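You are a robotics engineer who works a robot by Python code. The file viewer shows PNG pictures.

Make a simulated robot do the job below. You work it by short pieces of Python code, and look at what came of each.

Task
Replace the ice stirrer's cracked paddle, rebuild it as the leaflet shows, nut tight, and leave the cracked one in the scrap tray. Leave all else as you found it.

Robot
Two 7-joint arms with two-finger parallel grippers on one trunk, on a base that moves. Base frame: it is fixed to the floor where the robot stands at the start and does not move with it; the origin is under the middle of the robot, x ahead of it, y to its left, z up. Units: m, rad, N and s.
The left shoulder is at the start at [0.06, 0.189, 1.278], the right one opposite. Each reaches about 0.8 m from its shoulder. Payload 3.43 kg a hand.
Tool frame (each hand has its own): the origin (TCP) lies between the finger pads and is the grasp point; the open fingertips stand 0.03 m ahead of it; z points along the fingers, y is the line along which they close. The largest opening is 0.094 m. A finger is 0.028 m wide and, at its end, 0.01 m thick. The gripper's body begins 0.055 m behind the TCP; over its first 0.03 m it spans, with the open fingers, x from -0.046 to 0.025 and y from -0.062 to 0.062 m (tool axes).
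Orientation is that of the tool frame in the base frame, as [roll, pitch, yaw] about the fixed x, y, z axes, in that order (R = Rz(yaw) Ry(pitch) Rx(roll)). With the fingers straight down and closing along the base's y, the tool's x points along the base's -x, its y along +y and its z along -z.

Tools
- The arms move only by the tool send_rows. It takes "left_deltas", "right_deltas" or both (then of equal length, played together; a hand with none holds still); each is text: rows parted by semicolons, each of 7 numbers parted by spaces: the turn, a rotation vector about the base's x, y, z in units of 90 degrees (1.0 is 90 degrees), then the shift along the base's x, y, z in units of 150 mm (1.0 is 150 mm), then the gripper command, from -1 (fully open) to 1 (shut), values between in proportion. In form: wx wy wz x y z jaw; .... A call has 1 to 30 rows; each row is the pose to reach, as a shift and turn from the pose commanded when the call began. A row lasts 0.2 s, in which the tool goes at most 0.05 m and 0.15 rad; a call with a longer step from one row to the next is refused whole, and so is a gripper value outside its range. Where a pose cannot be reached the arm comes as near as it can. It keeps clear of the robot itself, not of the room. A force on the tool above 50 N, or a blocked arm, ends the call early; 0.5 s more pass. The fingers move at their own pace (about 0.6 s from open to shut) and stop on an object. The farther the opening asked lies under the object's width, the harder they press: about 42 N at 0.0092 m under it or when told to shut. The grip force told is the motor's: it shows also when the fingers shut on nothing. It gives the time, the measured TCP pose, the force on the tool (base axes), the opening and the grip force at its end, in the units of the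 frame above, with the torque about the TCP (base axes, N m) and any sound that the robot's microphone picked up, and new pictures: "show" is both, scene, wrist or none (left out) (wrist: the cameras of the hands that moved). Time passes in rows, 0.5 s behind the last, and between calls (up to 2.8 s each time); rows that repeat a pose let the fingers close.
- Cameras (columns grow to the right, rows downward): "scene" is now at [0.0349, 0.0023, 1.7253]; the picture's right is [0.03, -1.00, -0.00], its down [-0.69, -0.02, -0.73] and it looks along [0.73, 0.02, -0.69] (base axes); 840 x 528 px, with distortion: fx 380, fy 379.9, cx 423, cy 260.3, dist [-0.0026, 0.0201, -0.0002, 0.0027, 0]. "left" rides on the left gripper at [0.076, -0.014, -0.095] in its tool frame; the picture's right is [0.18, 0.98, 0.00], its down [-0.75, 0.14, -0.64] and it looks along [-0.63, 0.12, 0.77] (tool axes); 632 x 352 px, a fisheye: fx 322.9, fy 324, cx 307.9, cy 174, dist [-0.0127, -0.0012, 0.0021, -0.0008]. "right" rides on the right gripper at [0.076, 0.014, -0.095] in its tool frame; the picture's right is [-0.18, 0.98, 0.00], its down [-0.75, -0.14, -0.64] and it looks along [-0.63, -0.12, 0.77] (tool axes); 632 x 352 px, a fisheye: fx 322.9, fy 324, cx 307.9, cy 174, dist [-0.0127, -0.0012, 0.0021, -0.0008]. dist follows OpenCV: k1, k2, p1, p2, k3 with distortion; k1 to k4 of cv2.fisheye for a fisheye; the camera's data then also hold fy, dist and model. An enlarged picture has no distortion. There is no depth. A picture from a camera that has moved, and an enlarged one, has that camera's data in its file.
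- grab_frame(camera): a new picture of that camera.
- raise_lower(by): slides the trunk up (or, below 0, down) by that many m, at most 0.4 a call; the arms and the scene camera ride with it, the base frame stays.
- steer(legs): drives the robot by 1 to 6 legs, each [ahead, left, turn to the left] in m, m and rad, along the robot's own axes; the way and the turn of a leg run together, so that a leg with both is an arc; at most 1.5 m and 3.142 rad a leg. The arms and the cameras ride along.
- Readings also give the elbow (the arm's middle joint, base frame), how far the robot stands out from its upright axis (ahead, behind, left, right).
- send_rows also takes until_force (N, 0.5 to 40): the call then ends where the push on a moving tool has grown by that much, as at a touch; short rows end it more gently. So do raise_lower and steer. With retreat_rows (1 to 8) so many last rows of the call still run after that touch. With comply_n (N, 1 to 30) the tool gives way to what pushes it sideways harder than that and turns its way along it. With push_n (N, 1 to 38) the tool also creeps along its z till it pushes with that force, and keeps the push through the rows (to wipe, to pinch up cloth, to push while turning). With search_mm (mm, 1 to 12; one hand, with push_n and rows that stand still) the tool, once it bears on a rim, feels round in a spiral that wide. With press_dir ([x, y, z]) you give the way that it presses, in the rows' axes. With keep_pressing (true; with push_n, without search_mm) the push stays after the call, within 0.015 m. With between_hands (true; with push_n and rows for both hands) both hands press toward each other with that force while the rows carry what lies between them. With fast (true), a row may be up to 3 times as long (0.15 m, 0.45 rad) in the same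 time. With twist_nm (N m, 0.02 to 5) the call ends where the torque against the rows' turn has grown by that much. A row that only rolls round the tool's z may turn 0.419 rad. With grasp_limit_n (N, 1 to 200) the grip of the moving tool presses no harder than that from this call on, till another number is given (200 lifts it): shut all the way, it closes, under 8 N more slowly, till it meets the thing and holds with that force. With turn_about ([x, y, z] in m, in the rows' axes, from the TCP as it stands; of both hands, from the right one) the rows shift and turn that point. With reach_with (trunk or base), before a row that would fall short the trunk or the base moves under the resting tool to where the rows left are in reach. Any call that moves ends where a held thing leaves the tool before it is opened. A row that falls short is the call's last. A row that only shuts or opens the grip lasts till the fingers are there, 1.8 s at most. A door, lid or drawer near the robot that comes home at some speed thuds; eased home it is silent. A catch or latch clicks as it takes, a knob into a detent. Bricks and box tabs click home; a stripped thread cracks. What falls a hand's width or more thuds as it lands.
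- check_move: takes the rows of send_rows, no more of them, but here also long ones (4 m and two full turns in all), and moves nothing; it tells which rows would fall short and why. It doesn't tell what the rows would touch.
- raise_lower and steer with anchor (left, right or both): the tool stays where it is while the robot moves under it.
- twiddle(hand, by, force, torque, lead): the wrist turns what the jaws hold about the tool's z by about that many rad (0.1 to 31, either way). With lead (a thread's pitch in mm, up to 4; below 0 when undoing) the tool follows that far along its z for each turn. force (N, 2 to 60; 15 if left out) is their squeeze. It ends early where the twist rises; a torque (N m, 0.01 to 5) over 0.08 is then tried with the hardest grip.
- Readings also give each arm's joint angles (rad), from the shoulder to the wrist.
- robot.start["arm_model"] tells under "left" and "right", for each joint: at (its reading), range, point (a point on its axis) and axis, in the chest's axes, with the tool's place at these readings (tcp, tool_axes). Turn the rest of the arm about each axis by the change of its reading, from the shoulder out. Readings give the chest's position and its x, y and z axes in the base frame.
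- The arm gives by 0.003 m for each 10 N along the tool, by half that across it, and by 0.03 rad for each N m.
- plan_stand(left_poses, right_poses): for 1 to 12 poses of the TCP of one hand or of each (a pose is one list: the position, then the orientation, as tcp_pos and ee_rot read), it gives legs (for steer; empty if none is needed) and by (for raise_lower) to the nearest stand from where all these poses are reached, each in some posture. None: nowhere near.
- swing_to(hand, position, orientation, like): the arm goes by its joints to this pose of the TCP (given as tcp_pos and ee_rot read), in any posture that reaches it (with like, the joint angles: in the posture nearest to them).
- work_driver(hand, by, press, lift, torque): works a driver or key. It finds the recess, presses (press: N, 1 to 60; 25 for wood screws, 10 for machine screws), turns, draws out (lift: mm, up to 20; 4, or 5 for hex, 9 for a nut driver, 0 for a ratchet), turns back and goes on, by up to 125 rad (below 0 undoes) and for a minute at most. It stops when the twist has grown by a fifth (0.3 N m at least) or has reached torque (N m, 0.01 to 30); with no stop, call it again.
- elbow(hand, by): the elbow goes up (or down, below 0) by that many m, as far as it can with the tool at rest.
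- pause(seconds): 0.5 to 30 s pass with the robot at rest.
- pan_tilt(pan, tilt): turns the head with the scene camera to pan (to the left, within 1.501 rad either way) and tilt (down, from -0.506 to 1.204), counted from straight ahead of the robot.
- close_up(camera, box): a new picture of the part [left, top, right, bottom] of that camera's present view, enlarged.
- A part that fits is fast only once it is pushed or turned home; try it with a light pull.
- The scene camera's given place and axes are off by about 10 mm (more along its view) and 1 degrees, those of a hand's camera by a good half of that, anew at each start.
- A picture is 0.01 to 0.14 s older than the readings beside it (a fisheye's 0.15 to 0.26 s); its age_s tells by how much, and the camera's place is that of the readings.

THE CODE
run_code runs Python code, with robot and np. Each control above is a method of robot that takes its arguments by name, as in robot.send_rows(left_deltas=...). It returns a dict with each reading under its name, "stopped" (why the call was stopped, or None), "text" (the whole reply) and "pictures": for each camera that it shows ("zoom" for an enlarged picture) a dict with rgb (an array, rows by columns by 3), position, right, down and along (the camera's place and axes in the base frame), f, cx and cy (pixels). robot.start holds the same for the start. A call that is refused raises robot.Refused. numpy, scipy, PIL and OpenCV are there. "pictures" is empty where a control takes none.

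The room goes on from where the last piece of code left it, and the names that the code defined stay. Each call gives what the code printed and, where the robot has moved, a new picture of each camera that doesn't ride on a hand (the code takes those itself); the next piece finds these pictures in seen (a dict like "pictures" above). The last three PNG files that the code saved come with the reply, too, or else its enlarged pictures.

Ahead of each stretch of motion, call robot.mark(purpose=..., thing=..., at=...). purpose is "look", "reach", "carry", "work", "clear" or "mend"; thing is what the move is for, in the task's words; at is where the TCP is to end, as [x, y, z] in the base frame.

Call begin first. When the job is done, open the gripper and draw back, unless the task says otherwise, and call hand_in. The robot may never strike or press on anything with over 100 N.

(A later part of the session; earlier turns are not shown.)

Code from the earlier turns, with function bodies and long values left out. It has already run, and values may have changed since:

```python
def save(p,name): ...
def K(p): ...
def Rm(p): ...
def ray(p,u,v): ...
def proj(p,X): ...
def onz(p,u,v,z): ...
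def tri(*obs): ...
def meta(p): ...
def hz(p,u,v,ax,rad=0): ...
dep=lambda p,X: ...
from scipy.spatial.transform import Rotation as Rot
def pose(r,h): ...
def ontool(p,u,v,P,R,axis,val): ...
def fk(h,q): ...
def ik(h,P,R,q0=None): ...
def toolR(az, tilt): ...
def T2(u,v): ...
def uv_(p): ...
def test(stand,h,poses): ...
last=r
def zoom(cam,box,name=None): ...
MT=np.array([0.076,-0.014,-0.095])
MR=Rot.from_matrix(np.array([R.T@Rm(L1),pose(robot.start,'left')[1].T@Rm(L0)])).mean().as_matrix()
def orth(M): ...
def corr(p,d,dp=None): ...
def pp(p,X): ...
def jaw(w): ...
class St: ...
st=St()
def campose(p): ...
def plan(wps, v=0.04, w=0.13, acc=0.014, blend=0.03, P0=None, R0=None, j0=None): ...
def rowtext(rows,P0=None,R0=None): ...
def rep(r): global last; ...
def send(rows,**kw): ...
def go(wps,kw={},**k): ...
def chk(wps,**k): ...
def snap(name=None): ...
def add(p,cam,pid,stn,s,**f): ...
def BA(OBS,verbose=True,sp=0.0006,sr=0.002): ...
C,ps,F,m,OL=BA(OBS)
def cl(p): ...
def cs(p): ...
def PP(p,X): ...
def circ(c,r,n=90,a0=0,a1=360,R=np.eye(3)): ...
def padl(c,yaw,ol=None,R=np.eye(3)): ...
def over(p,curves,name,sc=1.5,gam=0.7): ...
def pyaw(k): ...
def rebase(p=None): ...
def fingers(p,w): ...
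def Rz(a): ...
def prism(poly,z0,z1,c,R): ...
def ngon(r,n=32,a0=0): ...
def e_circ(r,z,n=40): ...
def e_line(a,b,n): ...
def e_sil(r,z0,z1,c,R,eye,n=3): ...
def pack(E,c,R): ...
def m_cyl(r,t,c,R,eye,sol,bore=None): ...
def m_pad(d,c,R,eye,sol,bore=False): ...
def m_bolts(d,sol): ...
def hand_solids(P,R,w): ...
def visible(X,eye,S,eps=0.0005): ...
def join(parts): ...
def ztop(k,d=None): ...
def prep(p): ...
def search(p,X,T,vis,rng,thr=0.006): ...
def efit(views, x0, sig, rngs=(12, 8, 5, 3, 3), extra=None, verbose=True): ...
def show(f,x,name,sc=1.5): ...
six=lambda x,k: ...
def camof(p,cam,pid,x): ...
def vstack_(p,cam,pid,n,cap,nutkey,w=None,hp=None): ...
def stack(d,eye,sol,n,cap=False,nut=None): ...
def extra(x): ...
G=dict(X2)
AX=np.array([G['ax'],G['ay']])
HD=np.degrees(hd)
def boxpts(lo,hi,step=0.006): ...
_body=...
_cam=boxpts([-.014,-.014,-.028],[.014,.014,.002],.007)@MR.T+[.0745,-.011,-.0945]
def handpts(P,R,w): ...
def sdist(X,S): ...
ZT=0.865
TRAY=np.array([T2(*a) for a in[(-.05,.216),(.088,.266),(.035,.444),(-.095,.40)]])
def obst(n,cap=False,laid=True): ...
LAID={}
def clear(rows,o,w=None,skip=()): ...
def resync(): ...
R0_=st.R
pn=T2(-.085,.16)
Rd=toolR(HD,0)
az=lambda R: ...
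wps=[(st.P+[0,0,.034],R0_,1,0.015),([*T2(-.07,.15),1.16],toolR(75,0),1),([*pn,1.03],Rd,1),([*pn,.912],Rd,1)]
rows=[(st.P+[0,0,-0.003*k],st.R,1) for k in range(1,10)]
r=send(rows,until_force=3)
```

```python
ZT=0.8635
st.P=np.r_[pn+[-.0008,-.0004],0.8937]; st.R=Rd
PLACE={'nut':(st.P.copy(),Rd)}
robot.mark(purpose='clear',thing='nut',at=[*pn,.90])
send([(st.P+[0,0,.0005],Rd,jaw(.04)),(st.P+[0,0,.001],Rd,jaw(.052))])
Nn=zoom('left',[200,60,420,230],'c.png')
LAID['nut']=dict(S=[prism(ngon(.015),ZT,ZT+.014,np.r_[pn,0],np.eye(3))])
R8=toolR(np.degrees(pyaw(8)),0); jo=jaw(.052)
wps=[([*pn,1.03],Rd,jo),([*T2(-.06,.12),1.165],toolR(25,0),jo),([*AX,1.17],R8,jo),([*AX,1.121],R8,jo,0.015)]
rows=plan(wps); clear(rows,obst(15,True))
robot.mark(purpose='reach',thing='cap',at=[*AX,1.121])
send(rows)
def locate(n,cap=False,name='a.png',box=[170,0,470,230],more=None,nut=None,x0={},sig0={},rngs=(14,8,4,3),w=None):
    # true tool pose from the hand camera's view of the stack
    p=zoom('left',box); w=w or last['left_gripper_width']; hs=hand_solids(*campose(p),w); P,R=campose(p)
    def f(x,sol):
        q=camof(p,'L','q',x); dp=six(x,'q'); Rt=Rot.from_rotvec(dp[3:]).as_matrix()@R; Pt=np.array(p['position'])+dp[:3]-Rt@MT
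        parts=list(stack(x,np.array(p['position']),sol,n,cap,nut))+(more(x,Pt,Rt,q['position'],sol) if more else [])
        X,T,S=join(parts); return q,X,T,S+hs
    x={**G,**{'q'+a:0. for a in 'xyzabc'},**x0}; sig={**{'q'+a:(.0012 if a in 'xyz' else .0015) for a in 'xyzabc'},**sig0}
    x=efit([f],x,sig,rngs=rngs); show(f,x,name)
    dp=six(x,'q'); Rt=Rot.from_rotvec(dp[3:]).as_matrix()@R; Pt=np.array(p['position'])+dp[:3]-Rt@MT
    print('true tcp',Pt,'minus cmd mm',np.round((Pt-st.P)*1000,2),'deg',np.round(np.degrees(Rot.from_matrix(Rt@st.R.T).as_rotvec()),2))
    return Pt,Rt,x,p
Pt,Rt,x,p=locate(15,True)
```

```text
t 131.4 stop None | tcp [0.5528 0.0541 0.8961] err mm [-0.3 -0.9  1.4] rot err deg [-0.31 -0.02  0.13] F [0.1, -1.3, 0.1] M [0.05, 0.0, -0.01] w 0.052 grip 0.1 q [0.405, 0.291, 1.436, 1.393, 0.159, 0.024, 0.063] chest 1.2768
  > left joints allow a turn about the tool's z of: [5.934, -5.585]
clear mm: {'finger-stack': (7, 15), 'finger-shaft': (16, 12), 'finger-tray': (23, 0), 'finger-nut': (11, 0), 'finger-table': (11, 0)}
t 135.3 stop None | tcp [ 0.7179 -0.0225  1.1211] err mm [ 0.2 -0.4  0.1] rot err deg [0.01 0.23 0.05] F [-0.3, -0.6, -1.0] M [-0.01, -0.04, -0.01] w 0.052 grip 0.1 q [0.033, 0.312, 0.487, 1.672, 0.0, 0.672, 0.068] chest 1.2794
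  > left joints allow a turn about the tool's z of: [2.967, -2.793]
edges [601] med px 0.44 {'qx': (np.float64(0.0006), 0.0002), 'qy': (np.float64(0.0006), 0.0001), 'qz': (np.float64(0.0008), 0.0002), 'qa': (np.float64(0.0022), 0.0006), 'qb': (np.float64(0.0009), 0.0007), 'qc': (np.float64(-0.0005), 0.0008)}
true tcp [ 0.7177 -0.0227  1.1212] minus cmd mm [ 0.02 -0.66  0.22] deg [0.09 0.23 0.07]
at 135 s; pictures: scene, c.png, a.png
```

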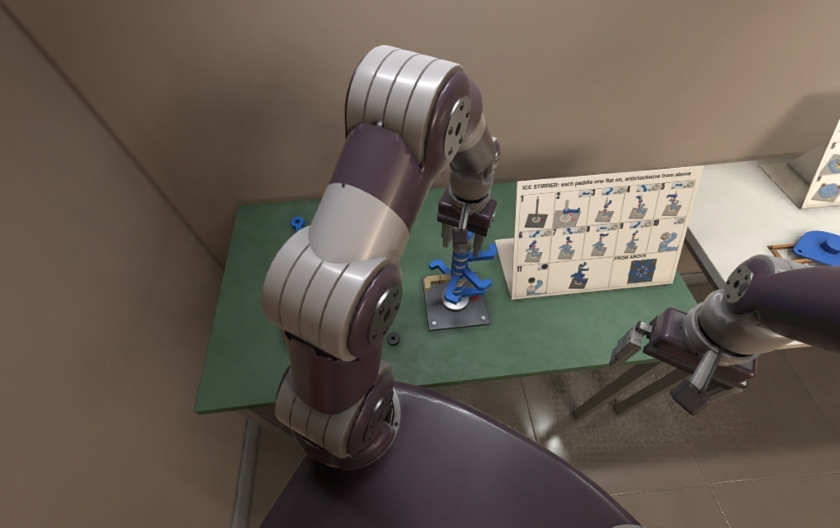

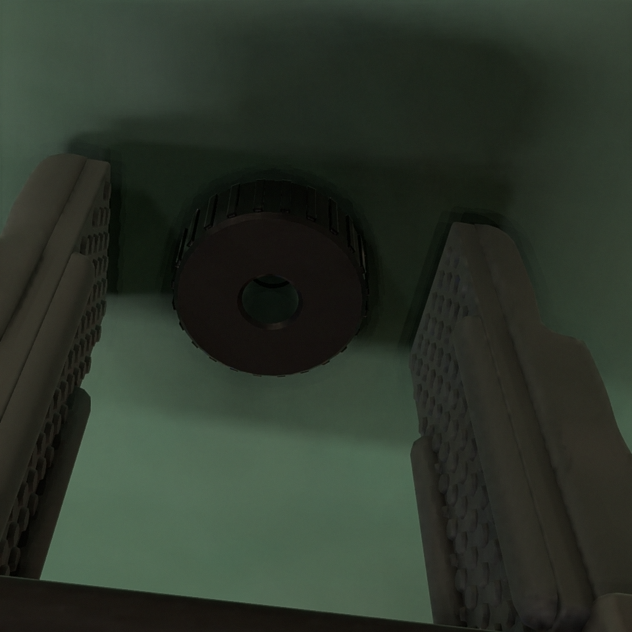

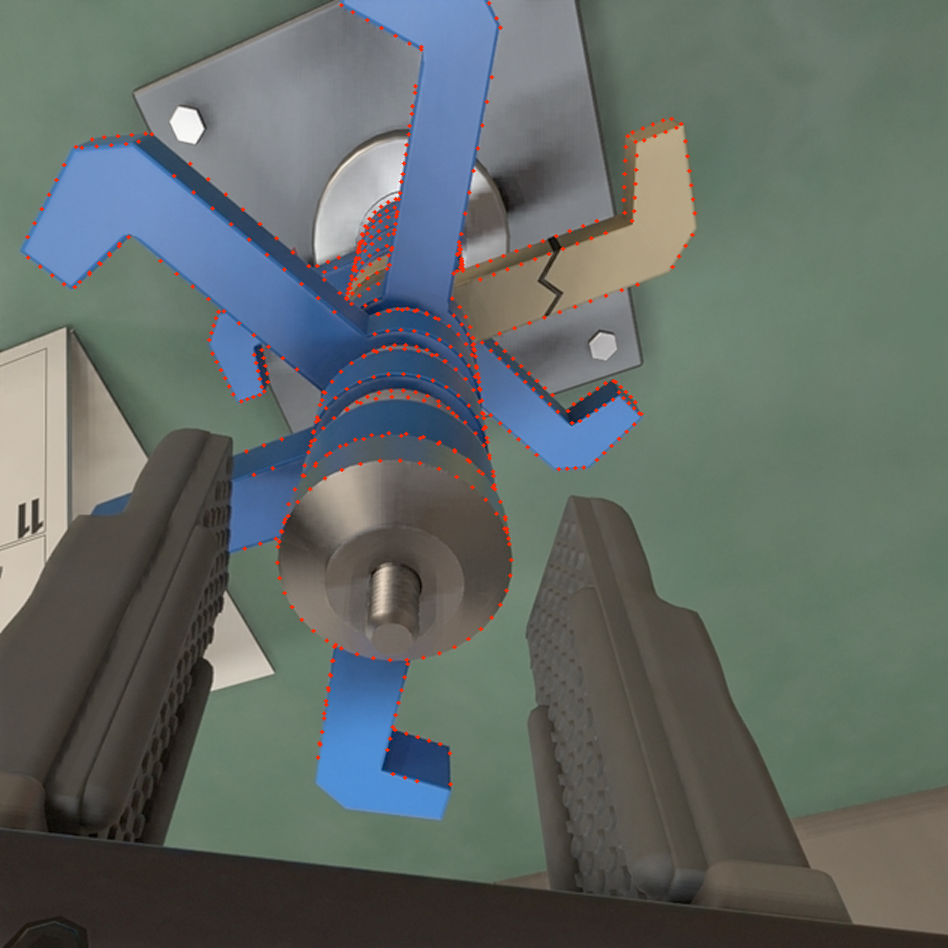

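```python
q=camof(p,'L','q',x)
print('stud top',hz(q,393/1.5,640/1.5,AX),'cap top',hz(q,395/1.5,585/1.5,AX))
HOLD={}
def grip(dP=np.zeros(3),dR=np.eye(3),force=25,w0=None):
    P=st.P+dP; R=dR@st.R; w=last['left_gripper_width']
    return send([(P,R,jaw(w-.008)),(P,R,1),(P,R,1),(P,R,1)],grasp_limit_n=force)
def release(w=.052,up=0.0):
    P=st.P+[0,0,up]; return send([(P,st.R,jaw(last['left_gripper_width']+.008)),(P,st.R,jaw(w))])
robot.mark(purpose='reach',thing='cap',at=[*AX,1.1205])
tgt=np.r_[AX,1.1207]; grip(tgt-Pt)
Hc=zoom('left',[200,60,420,230],'b.png'); HOLD['cap']=dict(P=st.P.copy(),R=st.R.copy(),pic=Hc)
zb=ztop(8,G)+G['c0']; hb=st.R.T@(np.r_[AX,zb]-tgt); print('hb',hb)
pc=T2(-.03,.16); Pp=np.r_[pc,ZT-.0003]-Rd@hb; print(Pp)
if 0.034<last['left_gripper_width']<0.04:
    wps=[(st.P+[0,0,.055],st.R,1,0.02),([*T2(-.025,.13),1.17],toolR(28,0),1),([*Pp[:2],1.03],Rd,1),(Pp+[0,0,.012],Rd,1),(Pp,Rd,1,0.005)]
    rows=plan(wps); clear(rows,obst(15,False),w=.038)
    robot.mark(purpose='carry',thing='cap',at=list(Pp)); send(rows)
    Hd=zoom('left',[200,60,420,230],'c.png'); Zh=zoom('scene',[430,215,495,270],'a.png')
```

```text
stud top [ 0.7176 -0.0217  1.1184] cap top [ 0.7176 -0.0218  1.1039]
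t 136.6 stop None | tcp [ 0.7176 -0.0217  1.1189] err mm [-0.1 -0.3 -1.6] rot err deg [-0.57  0.16  0.11] F [0.3, 0.1, 0.3] M [-0.03, 0.03, 0.0] w 0.0372 grip 24.4 q [0.042, 0.316, 0.489, 1.67, 0.014, 0.67, 0.049] chest 1.2794
  > left joints allow a turn about the tool's z of: [2.967, -2.793]
hb [0.     0.     0.0305]
[0.598  0.0883 0.8937]
clear mm: {'finger-stack': (14, 0), 'finger-shaft': (10, 1), 'finger-tray': (20, 14), 'finger-table': (0, 17), 'body-stack': (20, 12)}
t 140.7 stop None | tcp [0.5978 0.0882 0.893 ] err mm [-0.2 -0.1 -0.7] rot err deg [-0.28 -0.07  0.19] F [1.0, -0.7, -0.5] M [0.01, -0.03, 0.02] w 0.0372 grip 23.6 q [0.449, 0.609, 1.007, 1.494, 0.188, 0.031, -0.01] chest 1.2796
  > left joints allow a turn about the tool's z of: [5.934, -5.585]
at 141 s; pictures: scene, b.png, c.png, a.png
```

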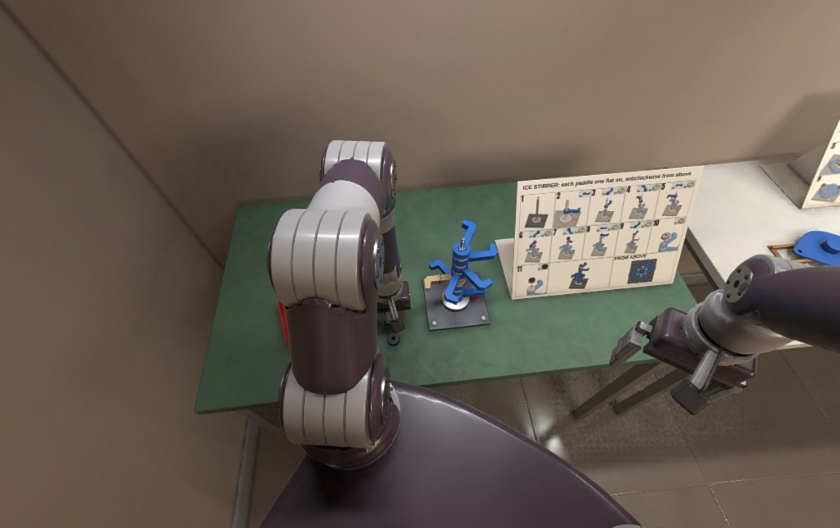

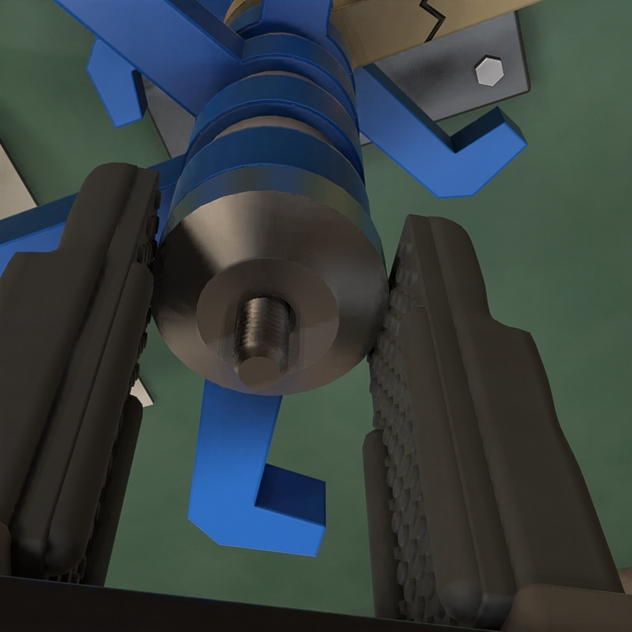

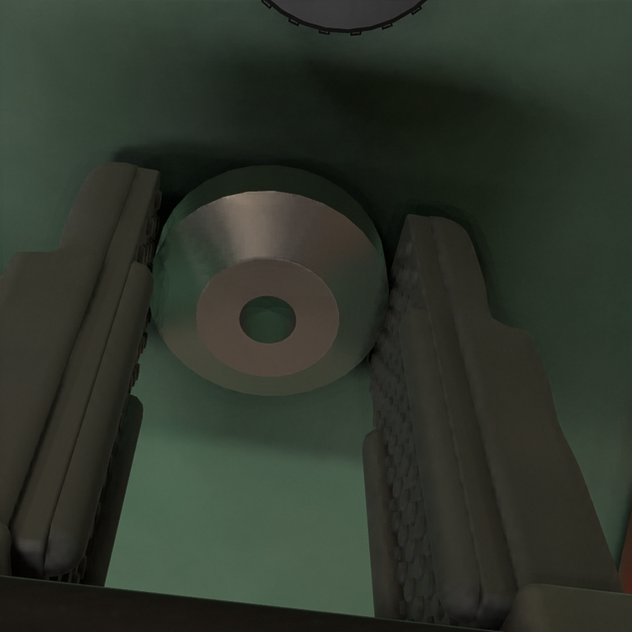

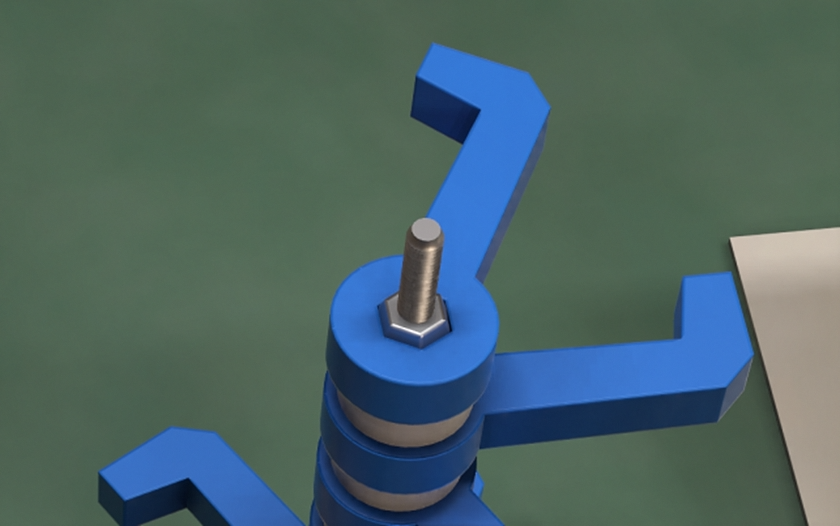

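```python
PLACE['cap']=(st.P.copy(),st.R.copy())
robot.mark(purpose='clear',thing='cap',at=list(st.P)); release(.054)
LAID['cap']=dict(S=[prism(ngon(.019),ZT,ZT+.015,np.r_[pc,0],np.eye(3))]); jo=jaw(.054)
tgt=np.r_[AX,ztop(8,G)-.014+.0015+.03]
wps=[([*st.P[:2],1.03],Rd,jo),([*T2(-.025,.12),1.165],toolR(25,0),jo),([*AX,1.17],R8,jo),(tgt,R8,jo,0.02)]
rows=plan(wps); clear(rows,obst(15,False))
robot.mark(purpose='reach',thing='top paddle',at=list(tgt)); send(rows)
Pt,Rt,x,p=locate(15,False,sig0=dict(d8=.01,s8=.02))
Hx=zoom('left',[270,120,340,190],'b.png')
```

```text
t 141.4 stop None | tcp [0.5979 0.0882 0.8933] err mm [-0.1 -0.1 -0.4] rot err deg [-0.35  0.03  0.19] F [-0.4, -0.4, -0.2] M [-0.03, -0.02, 0.02] w 0.0543 grip 0.0 q [0.449, 0.613, 1.0, 1.496, 0.187, 0.035, -0.009] chest 1.2796
  > left joints allow a turn about the tool's z of: [5.934, -5.585]
clear mm: {'finger-stack': (9, 16), 'finger-shaft': (17, 12), 'finger-tray': (12, 0), 'finger-cap': (8, 0), 'finger-table': (9, 0), 'body-stack': (20, 0)}
t 145.3 stop None | tcp [ 0.7198 -0.0239  1.1033] err mm [ 2.1 -1.8 -0.1] rot err deg [-0.11  0.16  0.16] F [1.0, 0.1, 0.6] M [-0.02, -0.01, 0.02] w 0.0543 grip 0.1 q [0.035, 0.365, 0.475, 1.686, 0.002, 0.62, 0.068] chest 1.2802
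  > left joints allow a turn about the tool's z of: [2.967, -2.793]
edges [534] med px 0.47 {'qx': (np.float64(0.0026), 0.0002), 'qy': (np.float64(0.0019), 0.0001), 'qz': (np.float64(-0.0004), 0.0002), 'qa': (np.float64(0.0009), 0.0007), 'qb': (np.float64(-0.0009), 0.0008), 'qc': (np.float64(0.0007), 0.0008), 'd8': (np.float64(0.0406), 0.0082), 's8': (np.float64(-0.0047), 0.0038)}
true tcp [ 0.7185 -0.0212  1.1036] minus cmd mm [0.85 0.92 0.21] deg [0.04 0.14 0.14]
at 145 s; pictures: scene, a.png, b.png
```

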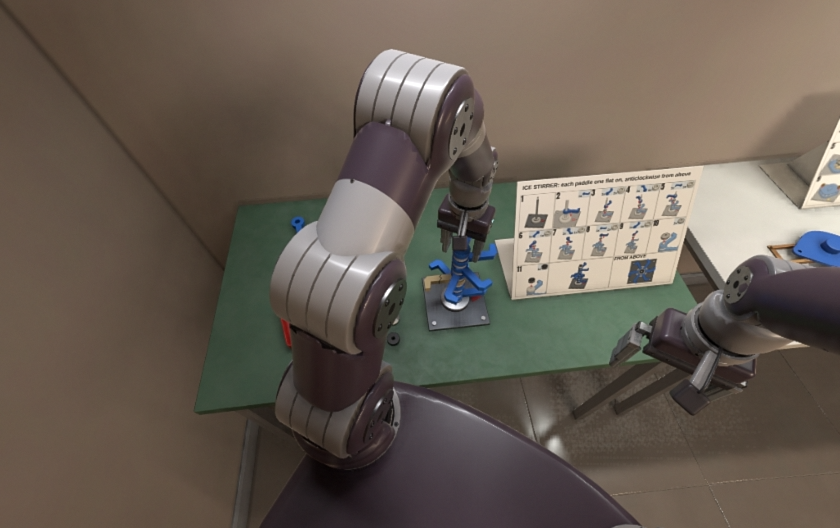

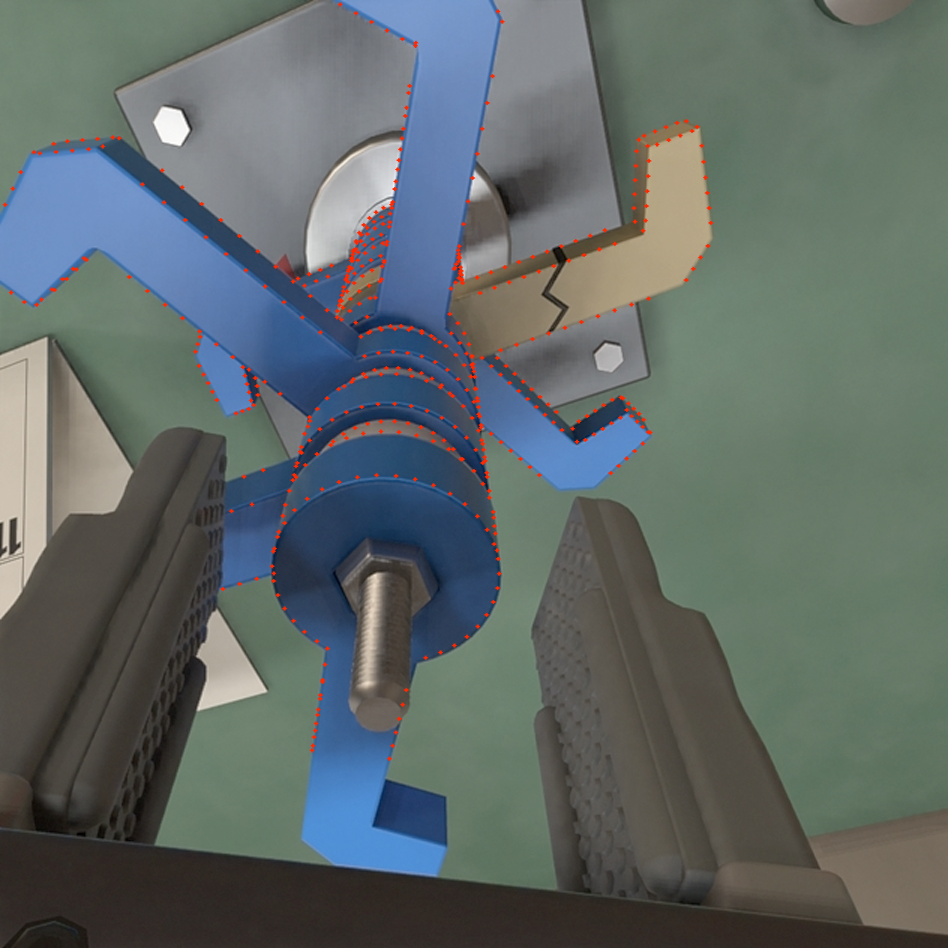

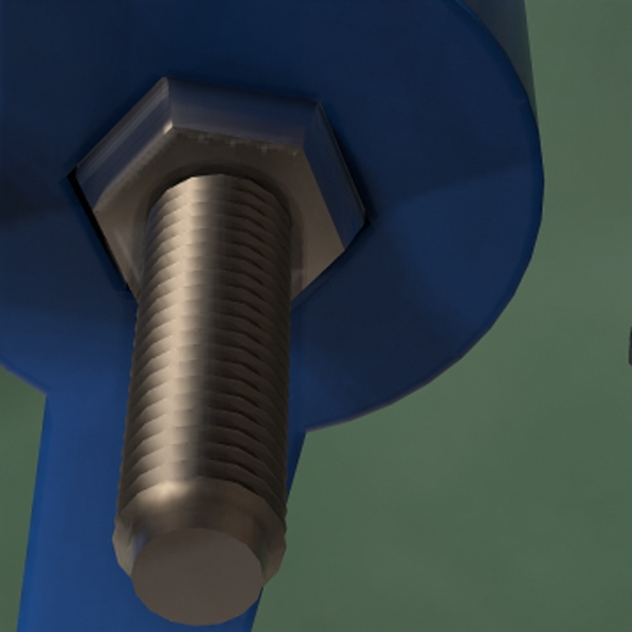

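```python
robot.mark(purpose='reach',thing='top paddle',at=list(tgt))
grip(tgt-Pt); Hc=zoom('left',[200,60,420,250],'b.png'); HOLD['P8']=dict(P=st.P.copy(),R=st.R.copy(),pic=Hc)
off=st.P-tgt; print('cmd offset',off)
hb=st.R.T@(np.r_[AX,ztop(8,G)-.014]-tgt)
p8=T2(.10,.19); Pp=np.r_[p8,ZT+.0003]-R8@hb; print(Pp)
if 0.032<last['left_gripper_width']<0.038:
    wps=[(st.P+[0,0,.02],st.R,1,0.01),(st.P+[0,0,.075],st.R,1,0.025),([*T2(.08,.16),1.16],R8,1),([*Pp[:2],1.02],R8,1),(Pp+[0,0,.014],R8,1),(Pp,R8,1,0.005)]
    rows=plan(wps); clear(rows,obst(14,False),w=.036)
    robot.mark(purpose='carry',thing='top paddle',at=list(Pp)); send(rows)
    Hd=zoom('left',[200,60,420,250],'c.png'); Zh=zoom('scene',[430,215,495,280],'a.png')
```

```text
t 146.8 stop None | tcp [ 0.7184 -0.0229  1.1032] err mm [1.6 0.1 0. ] rot err deg [-0.08  0.39  0.11] F [-1.2, 0.8, 0.8] M [-0.01, 0.01, 0.0] w 0.0346 grip 24.8 q [0.033, 0.368, 0.473, 1.682, 0.0, 0.625, 0.07] chest 1.2802
  > left joints allow a turn about the tool's z of: [2.967, -2.793]
cmd offset [-0.0009 -0.0009 -0.0002]
[0.6844 0.19   0.8953]
clear mm: {'finger-stack': (9, 0), 'finger-shaft': (9, 1), 'finger-table': (2, 20)}
t 152.1 stop None | tcp [0.6846 0.1914 0.8948] err mm [ 0.2  1.4 -0.5] rot err deg [-0.07  0.28  0.11] F [-0.4, 0.5, -0.1] M [0.01, 0.02, 0.02] w 0.0346 grip 24.2 q [0.569, 0.976, 0.545, 1.267, -0.003, 0.358, -0.464] chest 1.2813
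  > left joints allow a turn about the tool's z of: [2.443, -3.491]
at 152 s; pictures: scene, b.png, c.png, a.png
```

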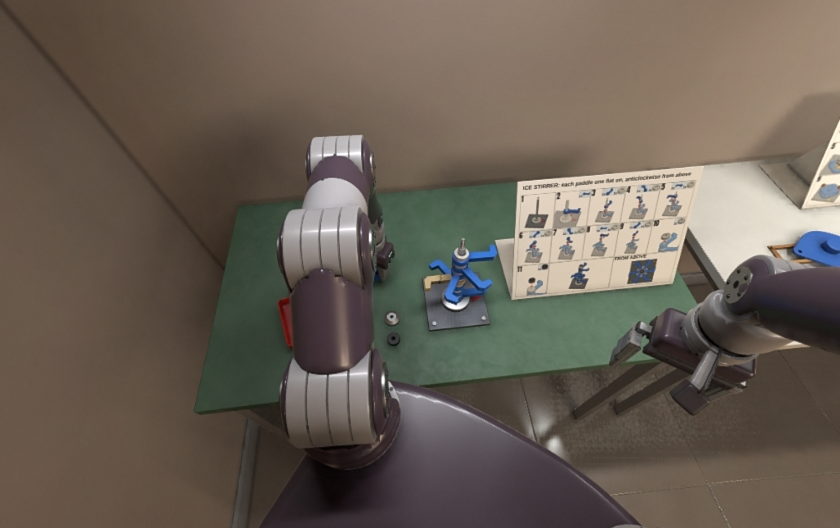

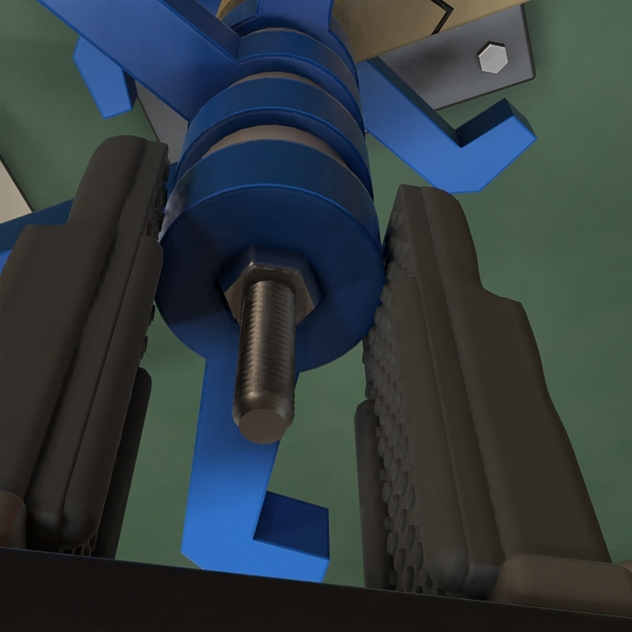

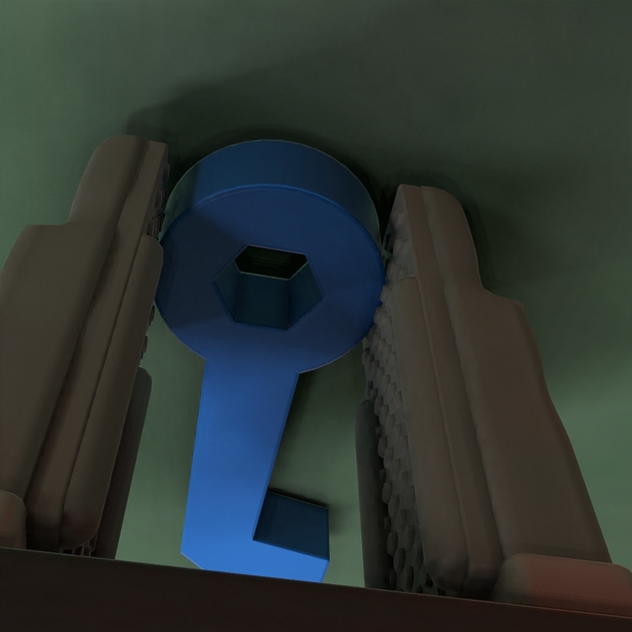

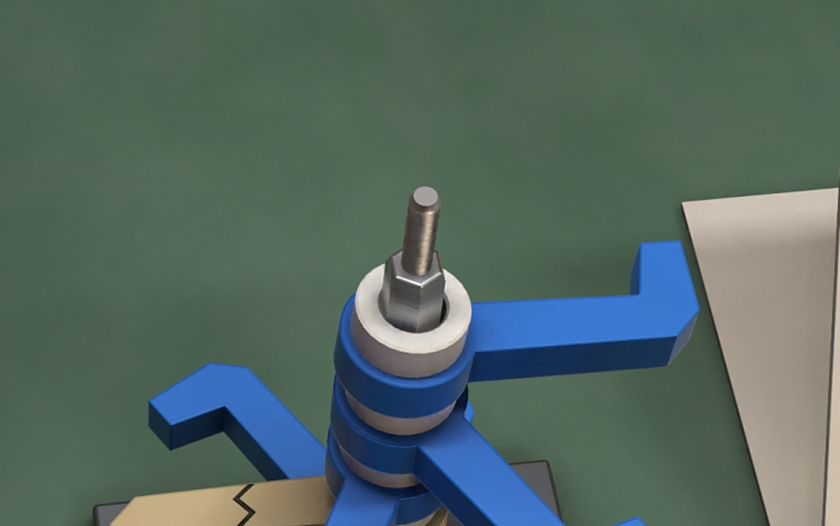

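```python
G['bh']=.0074; G['sb']=.0087
def hexe(af2,z,n=4):
    v=ngon(af2/np.cos(np.pi/6),6,np.pi/6); return [e_line([*v[i],z],[*v[(i+1)%6],z],n) for i in range(6)]
def m_part(kind,d,c,R,eye,sol):
    if kind=='P':
        X,T,S=m_pad(d,c,R,eye,sol); X2,T2_=pack(hexe(d['bh'],0),c,R); return np.vstack([X,X2]),np.vstack([T,T2_]),S
    if kind=='S': return m_cyl(d['sr'],d['pitch']-d['ht'],c,R,eye,sol,bore=d['sb'])
    if kind=='N': return m_cyl(d['nr'],d['nt'],c,R,eye,sol,bore=.0049)
    if kind=='C':  # origin: top of the cylindrical rim
        X,T,S=m_cyl(d['cr'],d['c1']-d['c0'],c,R,eye,sol); X2,T2_=pack([e_circ(d.get('ctr',.011),d.get('cth',.005),30),e_circ(d.get('cb',.0044),d.get('cth',.005),20)],c,R); return np.vstack([X,X2]),np.vstack([T,T2_]),S
def toolcam(p):
    q=dict(p); q['position']=MT; q['right'],q['down'],q['along']=MR.T; return corr(q,C['left'])
def inhand(kind,p,c0,R0,w,name='a.png',sp=.002,sr=(.02,.02,.03),rngs=(16,10,5,3),free={},Rref=None,occ=[]):
    # pose of a part (middle of its top face, axes) in the tool frame
    q=toolcam(p); hs=hand_solids(np.zeros(3),np.eye(3),w)+occ
    def ps_(x): d=six(x,'h'); return c0+d[:3],R0@Rot.from_rotvec(d[3:]).as_matrix()
    def f(x,sol):
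        X,T,S=m_part(kind,x,*ps_(x),q['position'],sol); return q,X,T,S+hs
    x={**G,**{'h'+a:0. for a in 'xyzabc'}}; sig={'hx':sp,'hy':sp,'hz':sp,'ha':sr[0],'hb':sr[1],**free}
    if kind=='P': sig['hc']=sr[2]
    x=efit([f],x,sig,rngs=rngs)
    if name: show(f,x,name)
    c,R=ps_(x); print('in tool',c,'rot vs expected deg',np.round(np.degrees(six(x,'h')[3:]),2)); return c,R,x
c0=R8.T@(np.r_[AX,ztop(8,G)]-tgt); Rp0=R8.T@Rz(pyaw(8))
c,Rp,x=inhand('P',Hd,c0,Rp0,.0346,free=dict(bh=.0005)); print(c0)
c,Rp,x=inhand('P',Hc,c0,Rp0,.0346,name=None)
```

```text
edges [85] med px 0.38 {'hx': (np.float64(0.0005), 0.0002), 'hy': (np.float64(-0.0002), 0.0001), 'hz': (np.float64(-0.0024), 0.0003), 'ha': (np.float64(-0.0028), 0.0069), 'hb': (np.float64(0.021), 0.0062), 'bh': (np.float64(0.0072), 0.0001), 'hc': (np.float64(-0.0114), 0.0027)}
in tool [ 0.0005 -0.0002  0.0151] rot vs expected deg [-0.16  1.2  -0.65]
[0.     0.     0.0175]
edges [85] med px 0.43 {'hx': (np.float64(-0.0), 0.0002), 'hy': (np.float64(-0.0002), 0.0001), 'hz': (np.float64(-0.0016), 0.0003), 'ha': (np.float64(-0.0062), 0.0069), 'hb': (np.float64(0.0417), 0.0044), 'hc': (np.float64(-0.0084), 0.0026)}
in tool [-0.     -0.0002  0.0159] rot vs expected deg [-0.36  2.39 -0.48]
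at 152 s; pictures: a.png
```

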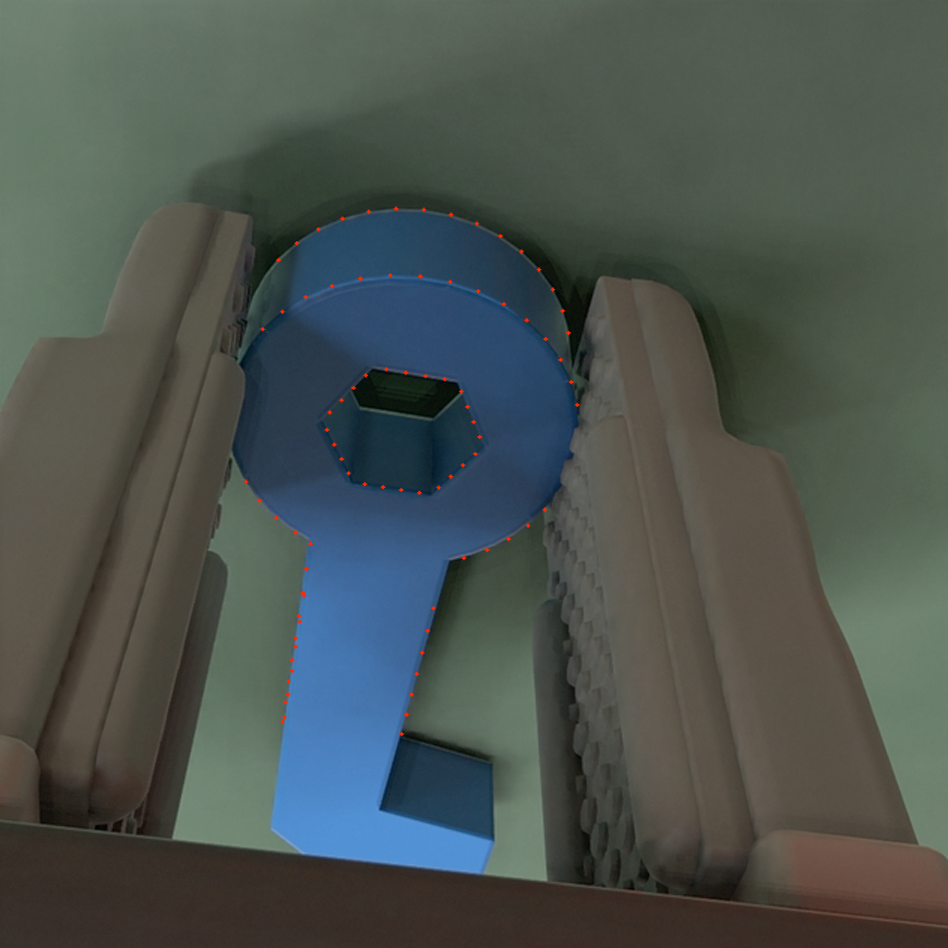

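```python
def hand_solids(P,R,w):
    S=[]
    for s in(1,-1):
        S.append(prism([(-.015,s*(w/2-.0003)),(.015,s*(w/2-.0003)),(.015,s*(w/2+.013)),(-.015,s*(w/2+.013))],-.055,.031,P,R))
        S.append(prism([(-.016,s*(w/2-.001)),(.016,s*(w/2-.001)),(.016,s*(w/2+.02)),(-.016,s*(w/2+.02))],-.055,.008,P,R))
    S.append(prism([(-.048,-.066),(.0225,-.066),(.0225,.066),(-.048,.066)],-.075,-.054,P,R)); return S
c,Rp,x=inhand('P',Hd,c0,Rp0,.0346,free=dict(bh=.0005),name='b.png')
robot.mark(purpose='clear',thing='top paddle',at=list(st.P)); release(.052,up=-.001); PLACE['P8']=(st.P.copy(),st.R.copy())
def lay(name,kind,xy,yaw=0):
    LAID[name]=dict(S=m_part(kind,G,np.r_[xy,ZT+(.014 if kind=='P' else .012)],Rz(yaw),np.array([0,0,2.]),True)[2],xy=np.array(xy),yaw=yaw,kind=kind)
lay('P8','P',p8,pyaw(8)); jo=jaw(.048)
tgt=np.r_[AX,ztop(7,G)+.0025+.03]
wps=[([*st.P[:2],1.02],R8,jaw(.052)),([*T2(.07,.14),1.165],R8,jo),([*AX,1.17],R8,jo),(tgt,R8,jo,0.025)]
rows=plan(wps); clear(rows,obst(14,False))
robot.mark(purpose='reach',thing='top spacer',at=list(tgt)); send(rows)
G['d7']=0
Pt,Rt,x,p=locate(14,False,sig0=dict(d7=.02,s7=.02))
```

```text
edges [116] med px 0.28 {'hx': (np.float64(0.0003), 0.0002), 'hy': (np.float64(-0.0002), 0.0001), 'hz': (np.float64(-0.0023), 0.0003), 'ha': (np.float64(-0.0081), 0.0058), 'hb': (np.float64(0.0491), 0.0027), 'bh': (np.float64(0.0074), 0.0001), 'hc': (np.float64(-0.0088), 0.0017)}
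in tool [ 0.0003 -0.0002  0.0152] rot vs expected deg [-0.46  2.81 -0.5 ]
t 152.5 stop None | tcp [0.6848 0.1918 0.8946] err mm [0.4 1.8 0.3] rot err deg [-0.07  0.34  0.11] F [0.2, 0.7, -0.1] M [-0.01, -0.02, 0.0] w 0.0515 grip 0.0 q [0.571, 0.977, 0.543, 1.265, -0.002, 0.361, -0.464] chest 1.2813
  > left joints allow a turn about the tool's z of: [2.443, -3.491]
clear mm: {'finger-stack': (2, 16), 'finger-shaft': (15, 12), 'finger-P8': (8, 0), 'finger-table': (11, 0)}
t 156.5 stop None | tcp [ 0.7181 -0.0228  1.0955] err mm [ 0.4 -0.7  3. ] rot err deg [-0.27  0.08 -0.01] F [0.5, 0.6, 0.5] M [0.04, -0.02, 0.01] w 0.0477 grip 0.2 q [0.037, 0.367, 0.504, 1.672, 0.005, 0.6, 0.061] chest 1.2809
  > left joints allow a turn about the tool's z of: [2.967, -2.793]
edges [500] med px 0.51 {'qx': (np.float64(0.0002), 0.0002), 'qy': (np.float64(0.0002), 0.0002), 'qz': (np.float64(-0.001), 0.0002), 'qa': (np.float64(0.0009), 0.0007), 'qb': (np.float64(-0.0015), 0.0009), 'qc': (np.float64(0.0001), 0.0008), 'd7': (np.float64(0.0259), 0.0127), 's7': (np.float64(0.0034), 0.0122)}
true tcp [ 0.7169 -0.0218  1.0954] minus cmd mm [-0.75  0.31  2.98] deg [-0.11  0.03  0.1 ]
at 157 s; pictures: scene, b.png, a.png
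```

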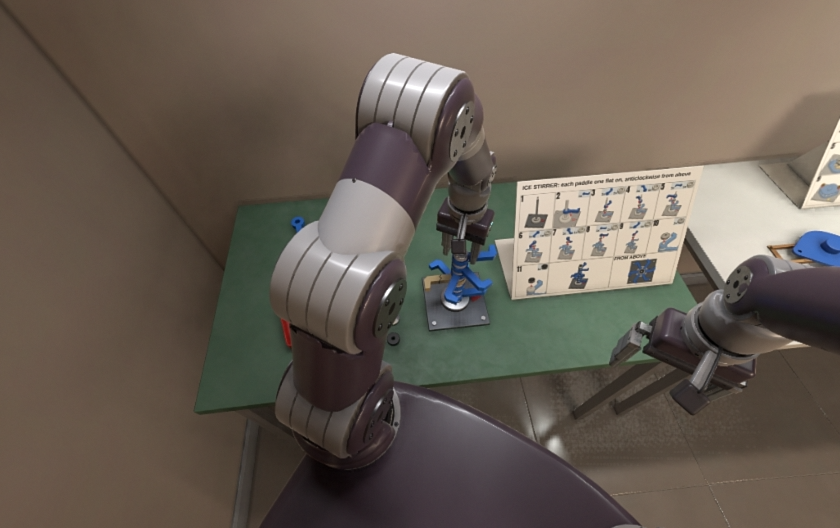

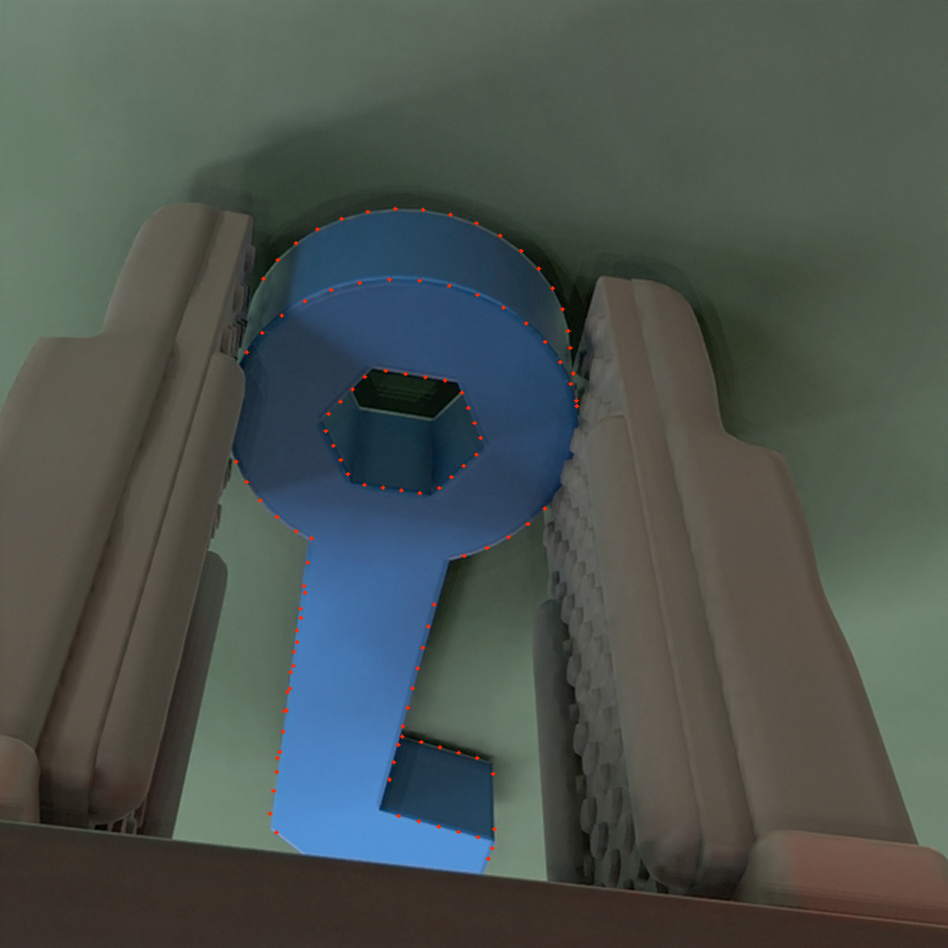

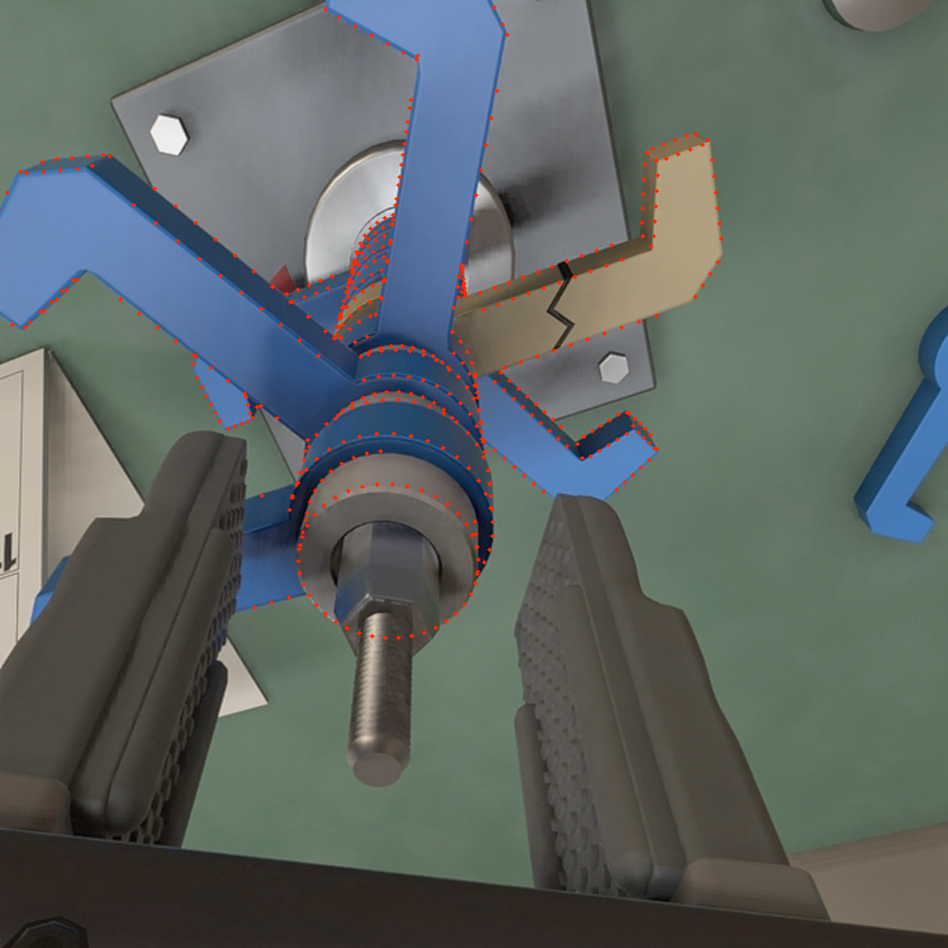

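```python
def fold(Pt,Rt=None):
    e=Pt-st.P; st.P=st.P+np.where(np.abs(e)>.0015,e,e/2)
tgt=np.r_[AX,ztop(7,G)+.003+.03]; dP=tgt-Pt; fold(Pt)
robot.mark(purpose='reach',thing='top spacer',at=list(tgt))
send([(st.P+dP,st.R,jaw(.046))]+[(st.P+dP,st.R,1)]*4,grasp_limit_n=25)
Hc=zoom('left',[200,60,420,250]); c0=R8.T@(np.r_[AX,ztop(7,G)+.013]-tgt)
c,Rp,x=inhand('S',Hc,c0,R8.T,last['left_gripper_width'],name='b.png',free=dict(sb=.0005)); print(c0)
s7=T2(.032,.165); Pp=np.r_[s7,ZT-.0003]-Rd@(c+[0,0,.012]); print(Pp)
if 0.027<last['left_gripper_width']<0.031 and Pp[2]>ZT+.03:
    wps=[(st.P+[0,0,.03],st.R,1,0.015),(st.P+[0,0,.085],st.R,1,0.03),([*T2(.03,.135),1.16],toolR(28,0),1),([*Pp[:2],1.03],Rd,1),(Pp+[0,0,.012],Rd,1),(Pp,Rd,1,0.005)]
    rows=plan(wps); clear(rows,obst(13,False),w=.03)
    robot.mark(purpose='carry',thing='top spacer',at=list(Pp)); send(rows)
    Hd=zoom('left',[200,60,420,250],'c.png'); Zh=zoom('scene',[430,215,495,280],'a.png')
```

```text
t 158.6 stop None | tcp [ 0.7195 -0.0232  1.0908] err mm [ 1.4 -1.  -2.2] rot err deg [0.03 0.   0.11] F [0.0, 0.6, -0.3] M [0.03, 0.03, 0.01] w 0.0288 grip 24.4 q [0.033, 0.379, 0.508, 1.665, 0.0, 0.593, 0.07] chest 1.2809
  > left joints allow a turn about the tool's z of: [2.967, -2.793]
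edges [63] med px 0.59 {'hx': (np.float64(0.0004), 0.0002), 'hy': (np.float64(-0.0003), 0.0001), 'hz': (np.float64(-0.0016), 0.0004), 'ha': (np.float64(0.0031), 0.011), 'hb': (np.float64(-0.0061), 0.0085), 'sb': (np.float64(0.0088), 0.0001)}
in tool [ 0.0004 -0.0003  0.0184] rot vs expected deg [ 0.18 -0.35  0.  ]
[0.   0.   0.02]
[0.645  0.1298 0.8936]
clear mm: {'finger-stack': (13, 0), 'finger-shaft': (7, 2), 'finger-table': (0, 18), 'body-stack': (25, 13)}
t 162.8 stop None | tcp [0.6463 0.1285 0.8911] err mm [ 1.3 -1.3 -2.5] rot err deg [-0.24 -0.11  0.3 ] F [-0.5, 0.6, 2.8] M [0.06, -0.02, 0.0] w 0.0288 grip 24.8 q [0.489, 0.829, 0.71, 1.449, 0.04, 0.154, 0.099] chest 1.281
  > left joints allow a turn about the tool's z of: [3.142, -2.793]
at 163 s; pictures: scene, b.png, c.png, a.png
```

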